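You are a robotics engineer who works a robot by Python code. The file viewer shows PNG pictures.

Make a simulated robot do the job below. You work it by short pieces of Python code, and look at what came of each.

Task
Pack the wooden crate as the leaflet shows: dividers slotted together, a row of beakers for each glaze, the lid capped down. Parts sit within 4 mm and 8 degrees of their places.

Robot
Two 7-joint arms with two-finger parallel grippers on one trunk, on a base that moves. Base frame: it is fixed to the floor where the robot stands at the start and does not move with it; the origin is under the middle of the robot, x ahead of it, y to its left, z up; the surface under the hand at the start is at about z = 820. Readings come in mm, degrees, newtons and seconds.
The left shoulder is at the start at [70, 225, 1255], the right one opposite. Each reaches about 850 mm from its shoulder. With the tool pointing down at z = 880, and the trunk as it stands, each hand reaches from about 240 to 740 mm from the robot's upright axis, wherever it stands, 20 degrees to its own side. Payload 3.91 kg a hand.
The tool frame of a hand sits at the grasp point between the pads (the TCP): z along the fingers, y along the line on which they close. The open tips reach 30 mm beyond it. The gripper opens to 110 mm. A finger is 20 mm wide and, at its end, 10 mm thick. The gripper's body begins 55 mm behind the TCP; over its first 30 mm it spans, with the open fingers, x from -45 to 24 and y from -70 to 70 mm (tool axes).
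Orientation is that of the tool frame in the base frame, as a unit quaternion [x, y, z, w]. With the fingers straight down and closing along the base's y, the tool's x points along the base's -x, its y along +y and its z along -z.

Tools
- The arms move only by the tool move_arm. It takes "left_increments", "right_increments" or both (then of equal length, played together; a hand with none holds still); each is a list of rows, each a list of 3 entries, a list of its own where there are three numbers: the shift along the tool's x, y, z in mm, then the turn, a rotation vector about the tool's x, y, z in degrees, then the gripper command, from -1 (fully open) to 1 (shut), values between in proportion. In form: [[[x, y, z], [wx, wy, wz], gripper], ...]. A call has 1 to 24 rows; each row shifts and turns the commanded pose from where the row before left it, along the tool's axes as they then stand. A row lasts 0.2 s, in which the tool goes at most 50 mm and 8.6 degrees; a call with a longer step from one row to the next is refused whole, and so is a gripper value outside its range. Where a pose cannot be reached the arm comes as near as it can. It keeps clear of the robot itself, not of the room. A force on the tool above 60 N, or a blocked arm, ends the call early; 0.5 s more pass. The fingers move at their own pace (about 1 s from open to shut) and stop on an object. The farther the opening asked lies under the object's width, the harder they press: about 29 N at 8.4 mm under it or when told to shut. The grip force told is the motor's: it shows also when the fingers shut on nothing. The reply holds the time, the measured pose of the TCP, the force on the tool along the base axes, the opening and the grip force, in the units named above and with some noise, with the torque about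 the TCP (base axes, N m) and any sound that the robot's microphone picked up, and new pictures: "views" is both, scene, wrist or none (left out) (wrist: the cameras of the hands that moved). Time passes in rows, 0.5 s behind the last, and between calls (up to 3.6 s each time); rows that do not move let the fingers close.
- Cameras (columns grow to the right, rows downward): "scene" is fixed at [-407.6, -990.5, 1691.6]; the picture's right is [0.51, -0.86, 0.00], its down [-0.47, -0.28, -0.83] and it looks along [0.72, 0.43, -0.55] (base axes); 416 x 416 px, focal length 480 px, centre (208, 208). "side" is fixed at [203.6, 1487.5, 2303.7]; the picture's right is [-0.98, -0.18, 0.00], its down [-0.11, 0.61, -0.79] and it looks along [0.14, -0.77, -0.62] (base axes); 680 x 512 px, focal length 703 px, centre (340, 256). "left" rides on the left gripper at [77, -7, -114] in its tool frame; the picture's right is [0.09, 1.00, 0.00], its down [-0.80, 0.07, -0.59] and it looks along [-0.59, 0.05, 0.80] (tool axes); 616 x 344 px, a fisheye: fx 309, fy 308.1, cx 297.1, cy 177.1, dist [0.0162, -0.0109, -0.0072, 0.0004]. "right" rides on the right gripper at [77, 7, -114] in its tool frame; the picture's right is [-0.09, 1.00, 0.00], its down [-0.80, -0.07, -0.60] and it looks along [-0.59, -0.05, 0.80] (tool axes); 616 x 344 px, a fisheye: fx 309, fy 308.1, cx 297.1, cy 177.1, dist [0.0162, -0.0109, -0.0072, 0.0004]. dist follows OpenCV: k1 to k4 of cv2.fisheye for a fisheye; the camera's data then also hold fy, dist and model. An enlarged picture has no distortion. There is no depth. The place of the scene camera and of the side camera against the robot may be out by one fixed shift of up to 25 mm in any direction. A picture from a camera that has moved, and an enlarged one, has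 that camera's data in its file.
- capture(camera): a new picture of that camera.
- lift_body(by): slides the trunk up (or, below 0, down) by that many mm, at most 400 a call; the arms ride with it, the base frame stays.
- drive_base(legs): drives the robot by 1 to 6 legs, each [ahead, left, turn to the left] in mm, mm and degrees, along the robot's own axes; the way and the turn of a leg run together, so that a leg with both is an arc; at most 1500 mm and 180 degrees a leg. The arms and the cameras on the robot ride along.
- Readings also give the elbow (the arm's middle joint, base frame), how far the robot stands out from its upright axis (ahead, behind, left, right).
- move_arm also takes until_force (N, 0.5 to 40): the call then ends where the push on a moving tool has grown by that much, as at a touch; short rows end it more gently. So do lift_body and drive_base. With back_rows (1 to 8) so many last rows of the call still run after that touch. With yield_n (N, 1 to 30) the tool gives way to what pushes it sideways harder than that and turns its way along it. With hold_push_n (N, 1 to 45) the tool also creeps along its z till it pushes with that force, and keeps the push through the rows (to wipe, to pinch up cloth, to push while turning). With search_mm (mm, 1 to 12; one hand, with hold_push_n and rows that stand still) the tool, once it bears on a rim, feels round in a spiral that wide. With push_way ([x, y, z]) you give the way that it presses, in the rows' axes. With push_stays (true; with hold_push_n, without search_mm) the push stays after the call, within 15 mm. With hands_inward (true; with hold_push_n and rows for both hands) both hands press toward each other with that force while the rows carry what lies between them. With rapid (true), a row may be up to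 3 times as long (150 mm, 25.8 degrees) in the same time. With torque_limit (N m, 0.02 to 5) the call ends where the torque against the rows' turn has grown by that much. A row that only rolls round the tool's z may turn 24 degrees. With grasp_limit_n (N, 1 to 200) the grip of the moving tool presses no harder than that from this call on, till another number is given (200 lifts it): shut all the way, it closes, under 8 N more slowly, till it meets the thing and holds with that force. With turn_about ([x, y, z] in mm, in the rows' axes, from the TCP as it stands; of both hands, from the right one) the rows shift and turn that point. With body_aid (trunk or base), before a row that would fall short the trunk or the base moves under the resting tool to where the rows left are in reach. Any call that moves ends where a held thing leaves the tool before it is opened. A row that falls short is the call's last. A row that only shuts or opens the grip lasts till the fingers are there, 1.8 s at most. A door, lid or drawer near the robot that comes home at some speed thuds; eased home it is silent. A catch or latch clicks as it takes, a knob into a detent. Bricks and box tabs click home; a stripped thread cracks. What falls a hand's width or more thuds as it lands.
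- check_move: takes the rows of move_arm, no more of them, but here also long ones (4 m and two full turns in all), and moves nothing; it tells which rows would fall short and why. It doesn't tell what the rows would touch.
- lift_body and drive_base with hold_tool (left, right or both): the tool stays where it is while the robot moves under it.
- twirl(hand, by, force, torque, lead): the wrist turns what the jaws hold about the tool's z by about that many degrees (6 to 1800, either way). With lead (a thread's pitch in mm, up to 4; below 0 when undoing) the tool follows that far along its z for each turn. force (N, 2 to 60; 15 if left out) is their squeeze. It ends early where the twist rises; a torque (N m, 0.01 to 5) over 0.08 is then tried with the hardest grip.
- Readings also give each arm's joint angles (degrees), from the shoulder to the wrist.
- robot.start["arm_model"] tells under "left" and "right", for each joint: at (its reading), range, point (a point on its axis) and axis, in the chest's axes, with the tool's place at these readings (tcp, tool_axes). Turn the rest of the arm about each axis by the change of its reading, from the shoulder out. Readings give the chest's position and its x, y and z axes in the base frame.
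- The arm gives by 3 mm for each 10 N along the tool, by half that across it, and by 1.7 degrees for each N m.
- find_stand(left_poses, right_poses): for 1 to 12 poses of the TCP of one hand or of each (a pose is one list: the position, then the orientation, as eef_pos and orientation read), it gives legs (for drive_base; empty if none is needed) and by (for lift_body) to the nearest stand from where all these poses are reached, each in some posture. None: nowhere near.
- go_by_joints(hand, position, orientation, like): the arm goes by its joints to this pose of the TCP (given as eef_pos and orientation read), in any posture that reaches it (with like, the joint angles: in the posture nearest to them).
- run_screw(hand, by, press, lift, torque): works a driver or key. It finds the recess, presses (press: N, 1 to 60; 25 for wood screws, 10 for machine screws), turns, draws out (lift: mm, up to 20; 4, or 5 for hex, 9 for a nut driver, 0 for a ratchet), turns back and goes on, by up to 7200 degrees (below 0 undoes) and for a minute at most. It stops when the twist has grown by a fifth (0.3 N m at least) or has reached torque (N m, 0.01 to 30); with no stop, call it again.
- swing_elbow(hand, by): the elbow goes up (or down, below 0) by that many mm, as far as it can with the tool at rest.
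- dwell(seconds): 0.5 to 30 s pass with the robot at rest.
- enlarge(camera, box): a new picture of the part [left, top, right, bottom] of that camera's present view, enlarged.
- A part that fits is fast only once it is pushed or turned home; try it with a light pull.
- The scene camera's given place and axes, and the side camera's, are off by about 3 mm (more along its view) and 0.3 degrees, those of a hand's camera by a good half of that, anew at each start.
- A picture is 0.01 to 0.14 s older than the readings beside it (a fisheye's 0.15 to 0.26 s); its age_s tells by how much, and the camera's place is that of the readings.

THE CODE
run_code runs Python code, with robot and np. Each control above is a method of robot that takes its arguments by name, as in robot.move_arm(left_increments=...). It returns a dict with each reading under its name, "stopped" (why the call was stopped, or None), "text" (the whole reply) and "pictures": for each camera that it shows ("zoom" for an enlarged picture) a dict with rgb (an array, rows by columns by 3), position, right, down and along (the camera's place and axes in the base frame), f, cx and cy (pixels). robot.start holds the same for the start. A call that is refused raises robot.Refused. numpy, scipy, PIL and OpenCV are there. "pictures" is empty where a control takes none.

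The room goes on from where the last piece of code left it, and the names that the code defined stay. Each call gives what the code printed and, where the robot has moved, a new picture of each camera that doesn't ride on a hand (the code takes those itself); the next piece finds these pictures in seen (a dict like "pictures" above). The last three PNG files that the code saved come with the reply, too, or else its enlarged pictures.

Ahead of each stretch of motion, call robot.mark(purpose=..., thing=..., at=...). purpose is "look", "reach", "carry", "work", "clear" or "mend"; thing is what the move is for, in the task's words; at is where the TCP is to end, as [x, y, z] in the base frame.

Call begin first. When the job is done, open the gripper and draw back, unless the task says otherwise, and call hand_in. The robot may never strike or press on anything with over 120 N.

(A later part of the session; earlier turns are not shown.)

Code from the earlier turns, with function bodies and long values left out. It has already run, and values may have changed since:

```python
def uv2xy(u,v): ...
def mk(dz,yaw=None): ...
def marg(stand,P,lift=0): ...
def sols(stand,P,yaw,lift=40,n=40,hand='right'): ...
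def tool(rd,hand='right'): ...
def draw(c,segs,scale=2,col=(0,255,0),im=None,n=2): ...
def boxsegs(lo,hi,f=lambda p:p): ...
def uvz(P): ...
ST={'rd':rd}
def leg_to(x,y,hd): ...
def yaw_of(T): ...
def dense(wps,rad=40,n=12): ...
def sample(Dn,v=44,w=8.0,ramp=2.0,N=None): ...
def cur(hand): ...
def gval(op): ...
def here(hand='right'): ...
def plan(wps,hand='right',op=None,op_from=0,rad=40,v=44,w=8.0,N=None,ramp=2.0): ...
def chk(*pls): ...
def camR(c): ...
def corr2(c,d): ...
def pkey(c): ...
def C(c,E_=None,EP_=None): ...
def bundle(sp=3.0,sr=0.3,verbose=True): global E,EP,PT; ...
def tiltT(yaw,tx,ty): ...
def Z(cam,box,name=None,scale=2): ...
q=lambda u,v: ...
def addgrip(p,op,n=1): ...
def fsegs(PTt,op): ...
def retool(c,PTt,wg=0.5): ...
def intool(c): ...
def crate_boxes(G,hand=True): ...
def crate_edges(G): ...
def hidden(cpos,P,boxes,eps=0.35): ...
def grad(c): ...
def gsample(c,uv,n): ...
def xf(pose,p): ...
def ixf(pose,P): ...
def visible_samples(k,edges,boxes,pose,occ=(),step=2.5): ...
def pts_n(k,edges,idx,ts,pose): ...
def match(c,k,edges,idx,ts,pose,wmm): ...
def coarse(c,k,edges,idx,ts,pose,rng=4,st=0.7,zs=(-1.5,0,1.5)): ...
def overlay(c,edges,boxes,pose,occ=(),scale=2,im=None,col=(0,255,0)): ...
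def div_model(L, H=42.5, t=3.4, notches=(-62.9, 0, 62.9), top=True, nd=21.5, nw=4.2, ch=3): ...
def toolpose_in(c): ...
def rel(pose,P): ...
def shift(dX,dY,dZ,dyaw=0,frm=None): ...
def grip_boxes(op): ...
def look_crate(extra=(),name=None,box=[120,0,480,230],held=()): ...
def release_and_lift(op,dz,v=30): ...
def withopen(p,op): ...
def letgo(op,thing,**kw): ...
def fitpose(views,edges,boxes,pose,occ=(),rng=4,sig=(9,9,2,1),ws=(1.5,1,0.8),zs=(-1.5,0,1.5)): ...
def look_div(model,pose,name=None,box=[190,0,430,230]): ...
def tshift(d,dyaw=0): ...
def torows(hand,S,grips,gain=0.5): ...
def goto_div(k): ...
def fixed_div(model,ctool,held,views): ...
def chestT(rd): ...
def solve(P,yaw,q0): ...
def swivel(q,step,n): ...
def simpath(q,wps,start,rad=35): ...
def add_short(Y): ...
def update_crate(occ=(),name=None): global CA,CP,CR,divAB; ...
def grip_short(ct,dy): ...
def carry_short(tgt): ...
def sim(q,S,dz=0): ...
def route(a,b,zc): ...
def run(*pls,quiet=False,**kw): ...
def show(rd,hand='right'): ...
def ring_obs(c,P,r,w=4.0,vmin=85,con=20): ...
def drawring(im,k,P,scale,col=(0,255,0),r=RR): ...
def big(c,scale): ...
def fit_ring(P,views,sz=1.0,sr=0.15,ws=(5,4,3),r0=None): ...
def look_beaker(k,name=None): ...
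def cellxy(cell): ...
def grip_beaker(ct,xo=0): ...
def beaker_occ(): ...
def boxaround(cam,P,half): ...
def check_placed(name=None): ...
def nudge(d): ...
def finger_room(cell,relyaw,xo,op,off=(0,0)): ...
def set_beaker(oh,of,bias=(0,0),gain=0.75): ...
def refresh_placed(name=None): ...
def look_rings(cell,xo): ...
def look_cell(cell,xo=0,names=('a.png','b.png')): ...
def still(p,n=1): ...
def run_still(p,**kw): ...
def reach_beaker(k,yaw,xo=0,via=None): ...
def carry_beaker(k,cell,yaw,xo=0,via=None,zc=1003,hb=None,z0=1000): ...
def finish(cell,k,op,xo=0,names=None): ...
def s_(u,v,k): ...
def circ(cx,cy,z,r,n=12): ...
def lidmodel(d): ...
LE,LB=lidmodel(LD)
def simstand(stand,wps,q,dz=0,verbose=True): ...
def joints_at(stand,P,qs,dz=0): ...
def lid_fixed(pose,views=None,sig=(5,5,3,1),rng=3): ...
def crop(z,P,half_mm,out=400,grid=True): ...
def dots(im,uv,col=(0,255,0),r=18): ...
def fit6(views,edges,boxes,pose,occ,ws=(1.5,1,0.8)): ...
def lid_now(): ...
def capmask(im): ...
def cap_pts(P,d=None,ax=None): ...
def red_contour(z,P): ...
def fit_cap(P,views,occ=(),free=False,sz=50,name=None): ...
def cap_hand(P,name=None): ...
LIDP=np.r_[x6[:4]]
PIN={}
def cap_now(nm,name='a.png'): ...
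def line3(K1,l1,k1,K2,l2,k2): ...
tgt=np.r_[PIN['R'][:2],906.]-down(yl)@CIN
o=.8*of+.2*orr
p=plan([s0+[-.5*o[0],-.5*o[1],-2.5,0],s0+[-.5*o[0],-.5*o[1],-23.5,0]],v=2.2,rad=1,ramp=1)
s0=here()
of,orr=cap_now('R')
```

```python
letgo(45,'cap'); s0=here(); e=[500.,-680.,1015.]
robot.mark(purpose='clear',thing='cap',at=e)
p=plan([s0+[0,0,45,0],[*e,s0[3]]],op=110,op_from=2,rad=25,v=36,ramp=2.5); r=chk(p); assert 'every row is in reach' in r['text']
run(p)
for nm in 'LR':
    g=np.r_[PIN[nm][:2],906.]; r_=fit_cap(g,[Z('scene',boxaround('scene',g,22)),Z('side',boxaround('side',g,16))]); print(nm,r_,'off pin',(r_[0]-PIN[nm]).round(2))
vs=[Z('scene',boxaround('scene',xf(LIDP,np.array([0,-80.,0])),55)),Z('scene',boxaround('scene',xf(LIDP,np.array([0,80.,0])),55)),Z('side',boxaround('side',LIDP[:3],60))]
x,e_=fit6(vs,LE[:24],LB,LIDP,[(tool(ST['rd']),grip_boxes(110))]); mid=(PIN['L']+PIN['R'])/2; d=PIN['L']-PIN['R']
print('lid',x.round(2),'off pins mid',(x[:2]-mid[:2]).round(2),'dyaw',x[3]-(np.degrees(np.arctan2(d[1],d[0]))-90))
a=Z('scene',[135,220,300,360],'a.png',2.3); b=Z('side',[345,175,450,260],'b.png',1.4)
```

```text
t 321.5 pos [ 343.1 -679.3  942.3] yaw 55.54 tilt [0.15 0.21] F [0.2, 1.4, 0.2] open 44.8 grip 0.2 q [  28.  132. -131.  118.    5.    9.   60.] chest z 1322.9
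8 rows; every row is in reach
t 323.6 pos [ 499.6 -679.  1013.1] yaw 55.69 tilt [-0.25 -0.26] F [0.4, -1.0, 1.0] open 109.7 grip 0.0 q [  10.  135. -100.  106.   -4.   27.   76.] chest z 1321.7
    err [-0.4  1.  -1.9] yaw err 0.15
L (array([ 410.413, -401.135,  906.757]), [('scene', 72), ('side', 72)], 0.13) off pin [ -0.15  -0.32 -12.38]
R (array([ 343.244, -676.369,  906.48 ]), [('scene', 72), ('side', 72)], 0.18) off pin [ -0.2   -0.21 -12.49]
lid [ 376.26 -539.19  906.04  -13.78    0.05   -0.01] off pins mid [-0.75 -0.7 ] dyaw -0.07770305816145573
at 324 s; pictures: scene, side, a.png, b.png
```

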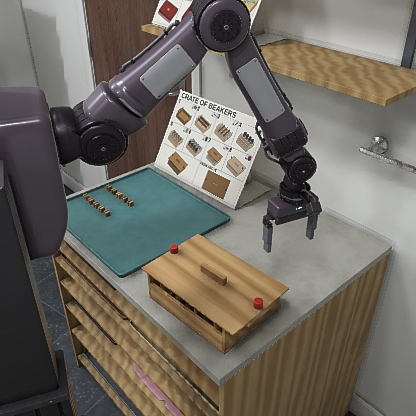

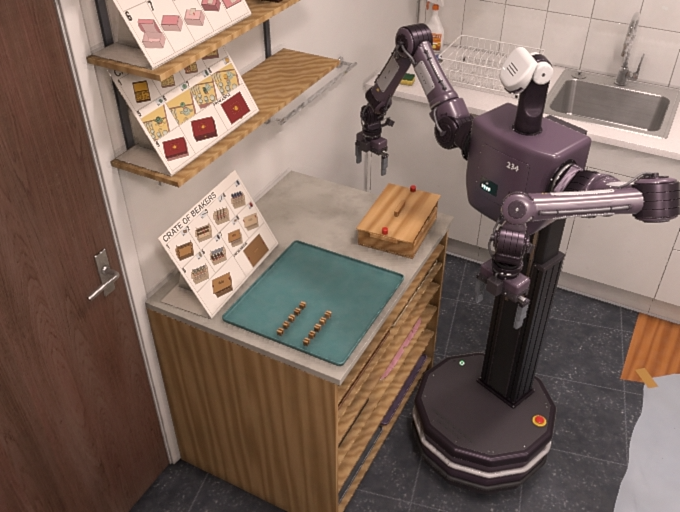

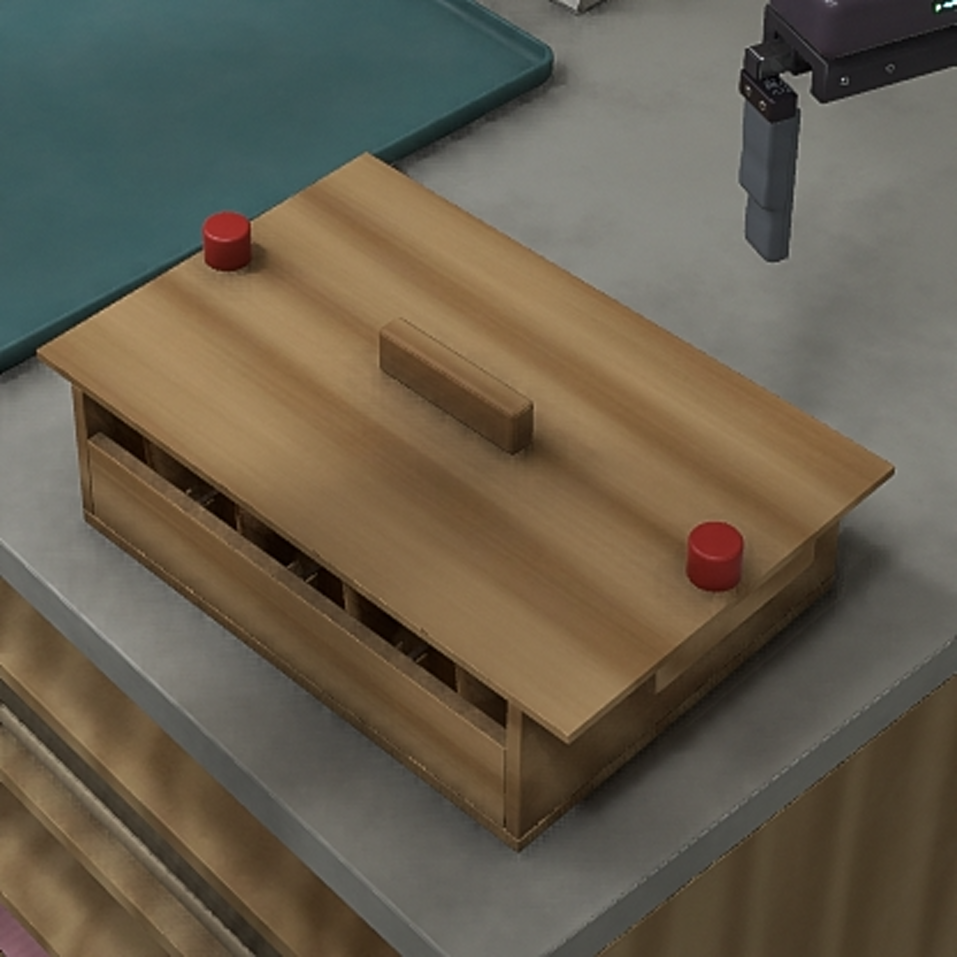

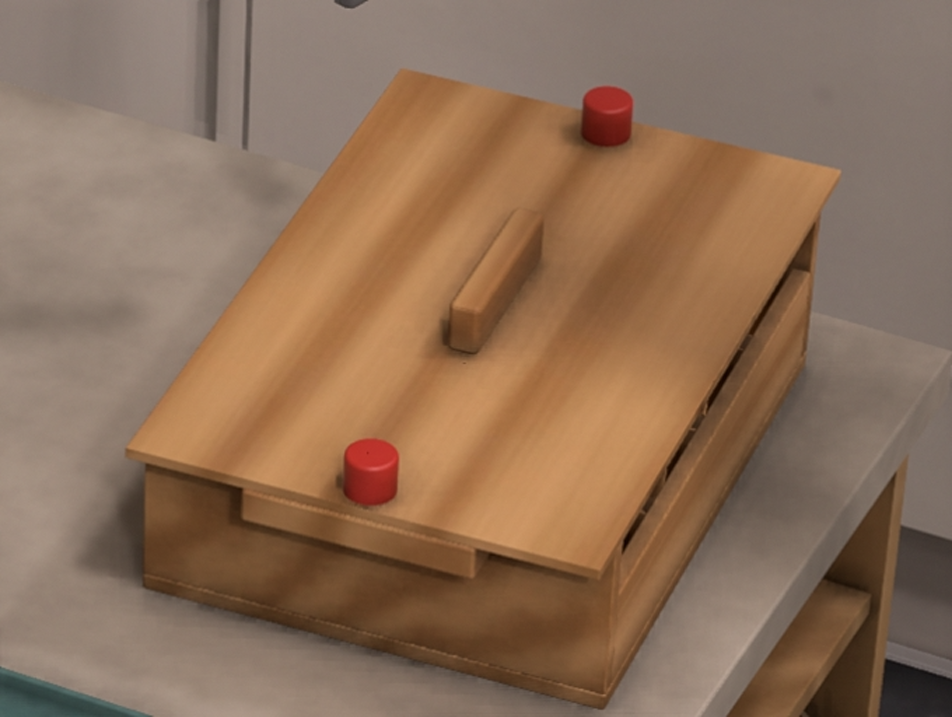

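Request:
hand_in()

```text
Handed in.
```

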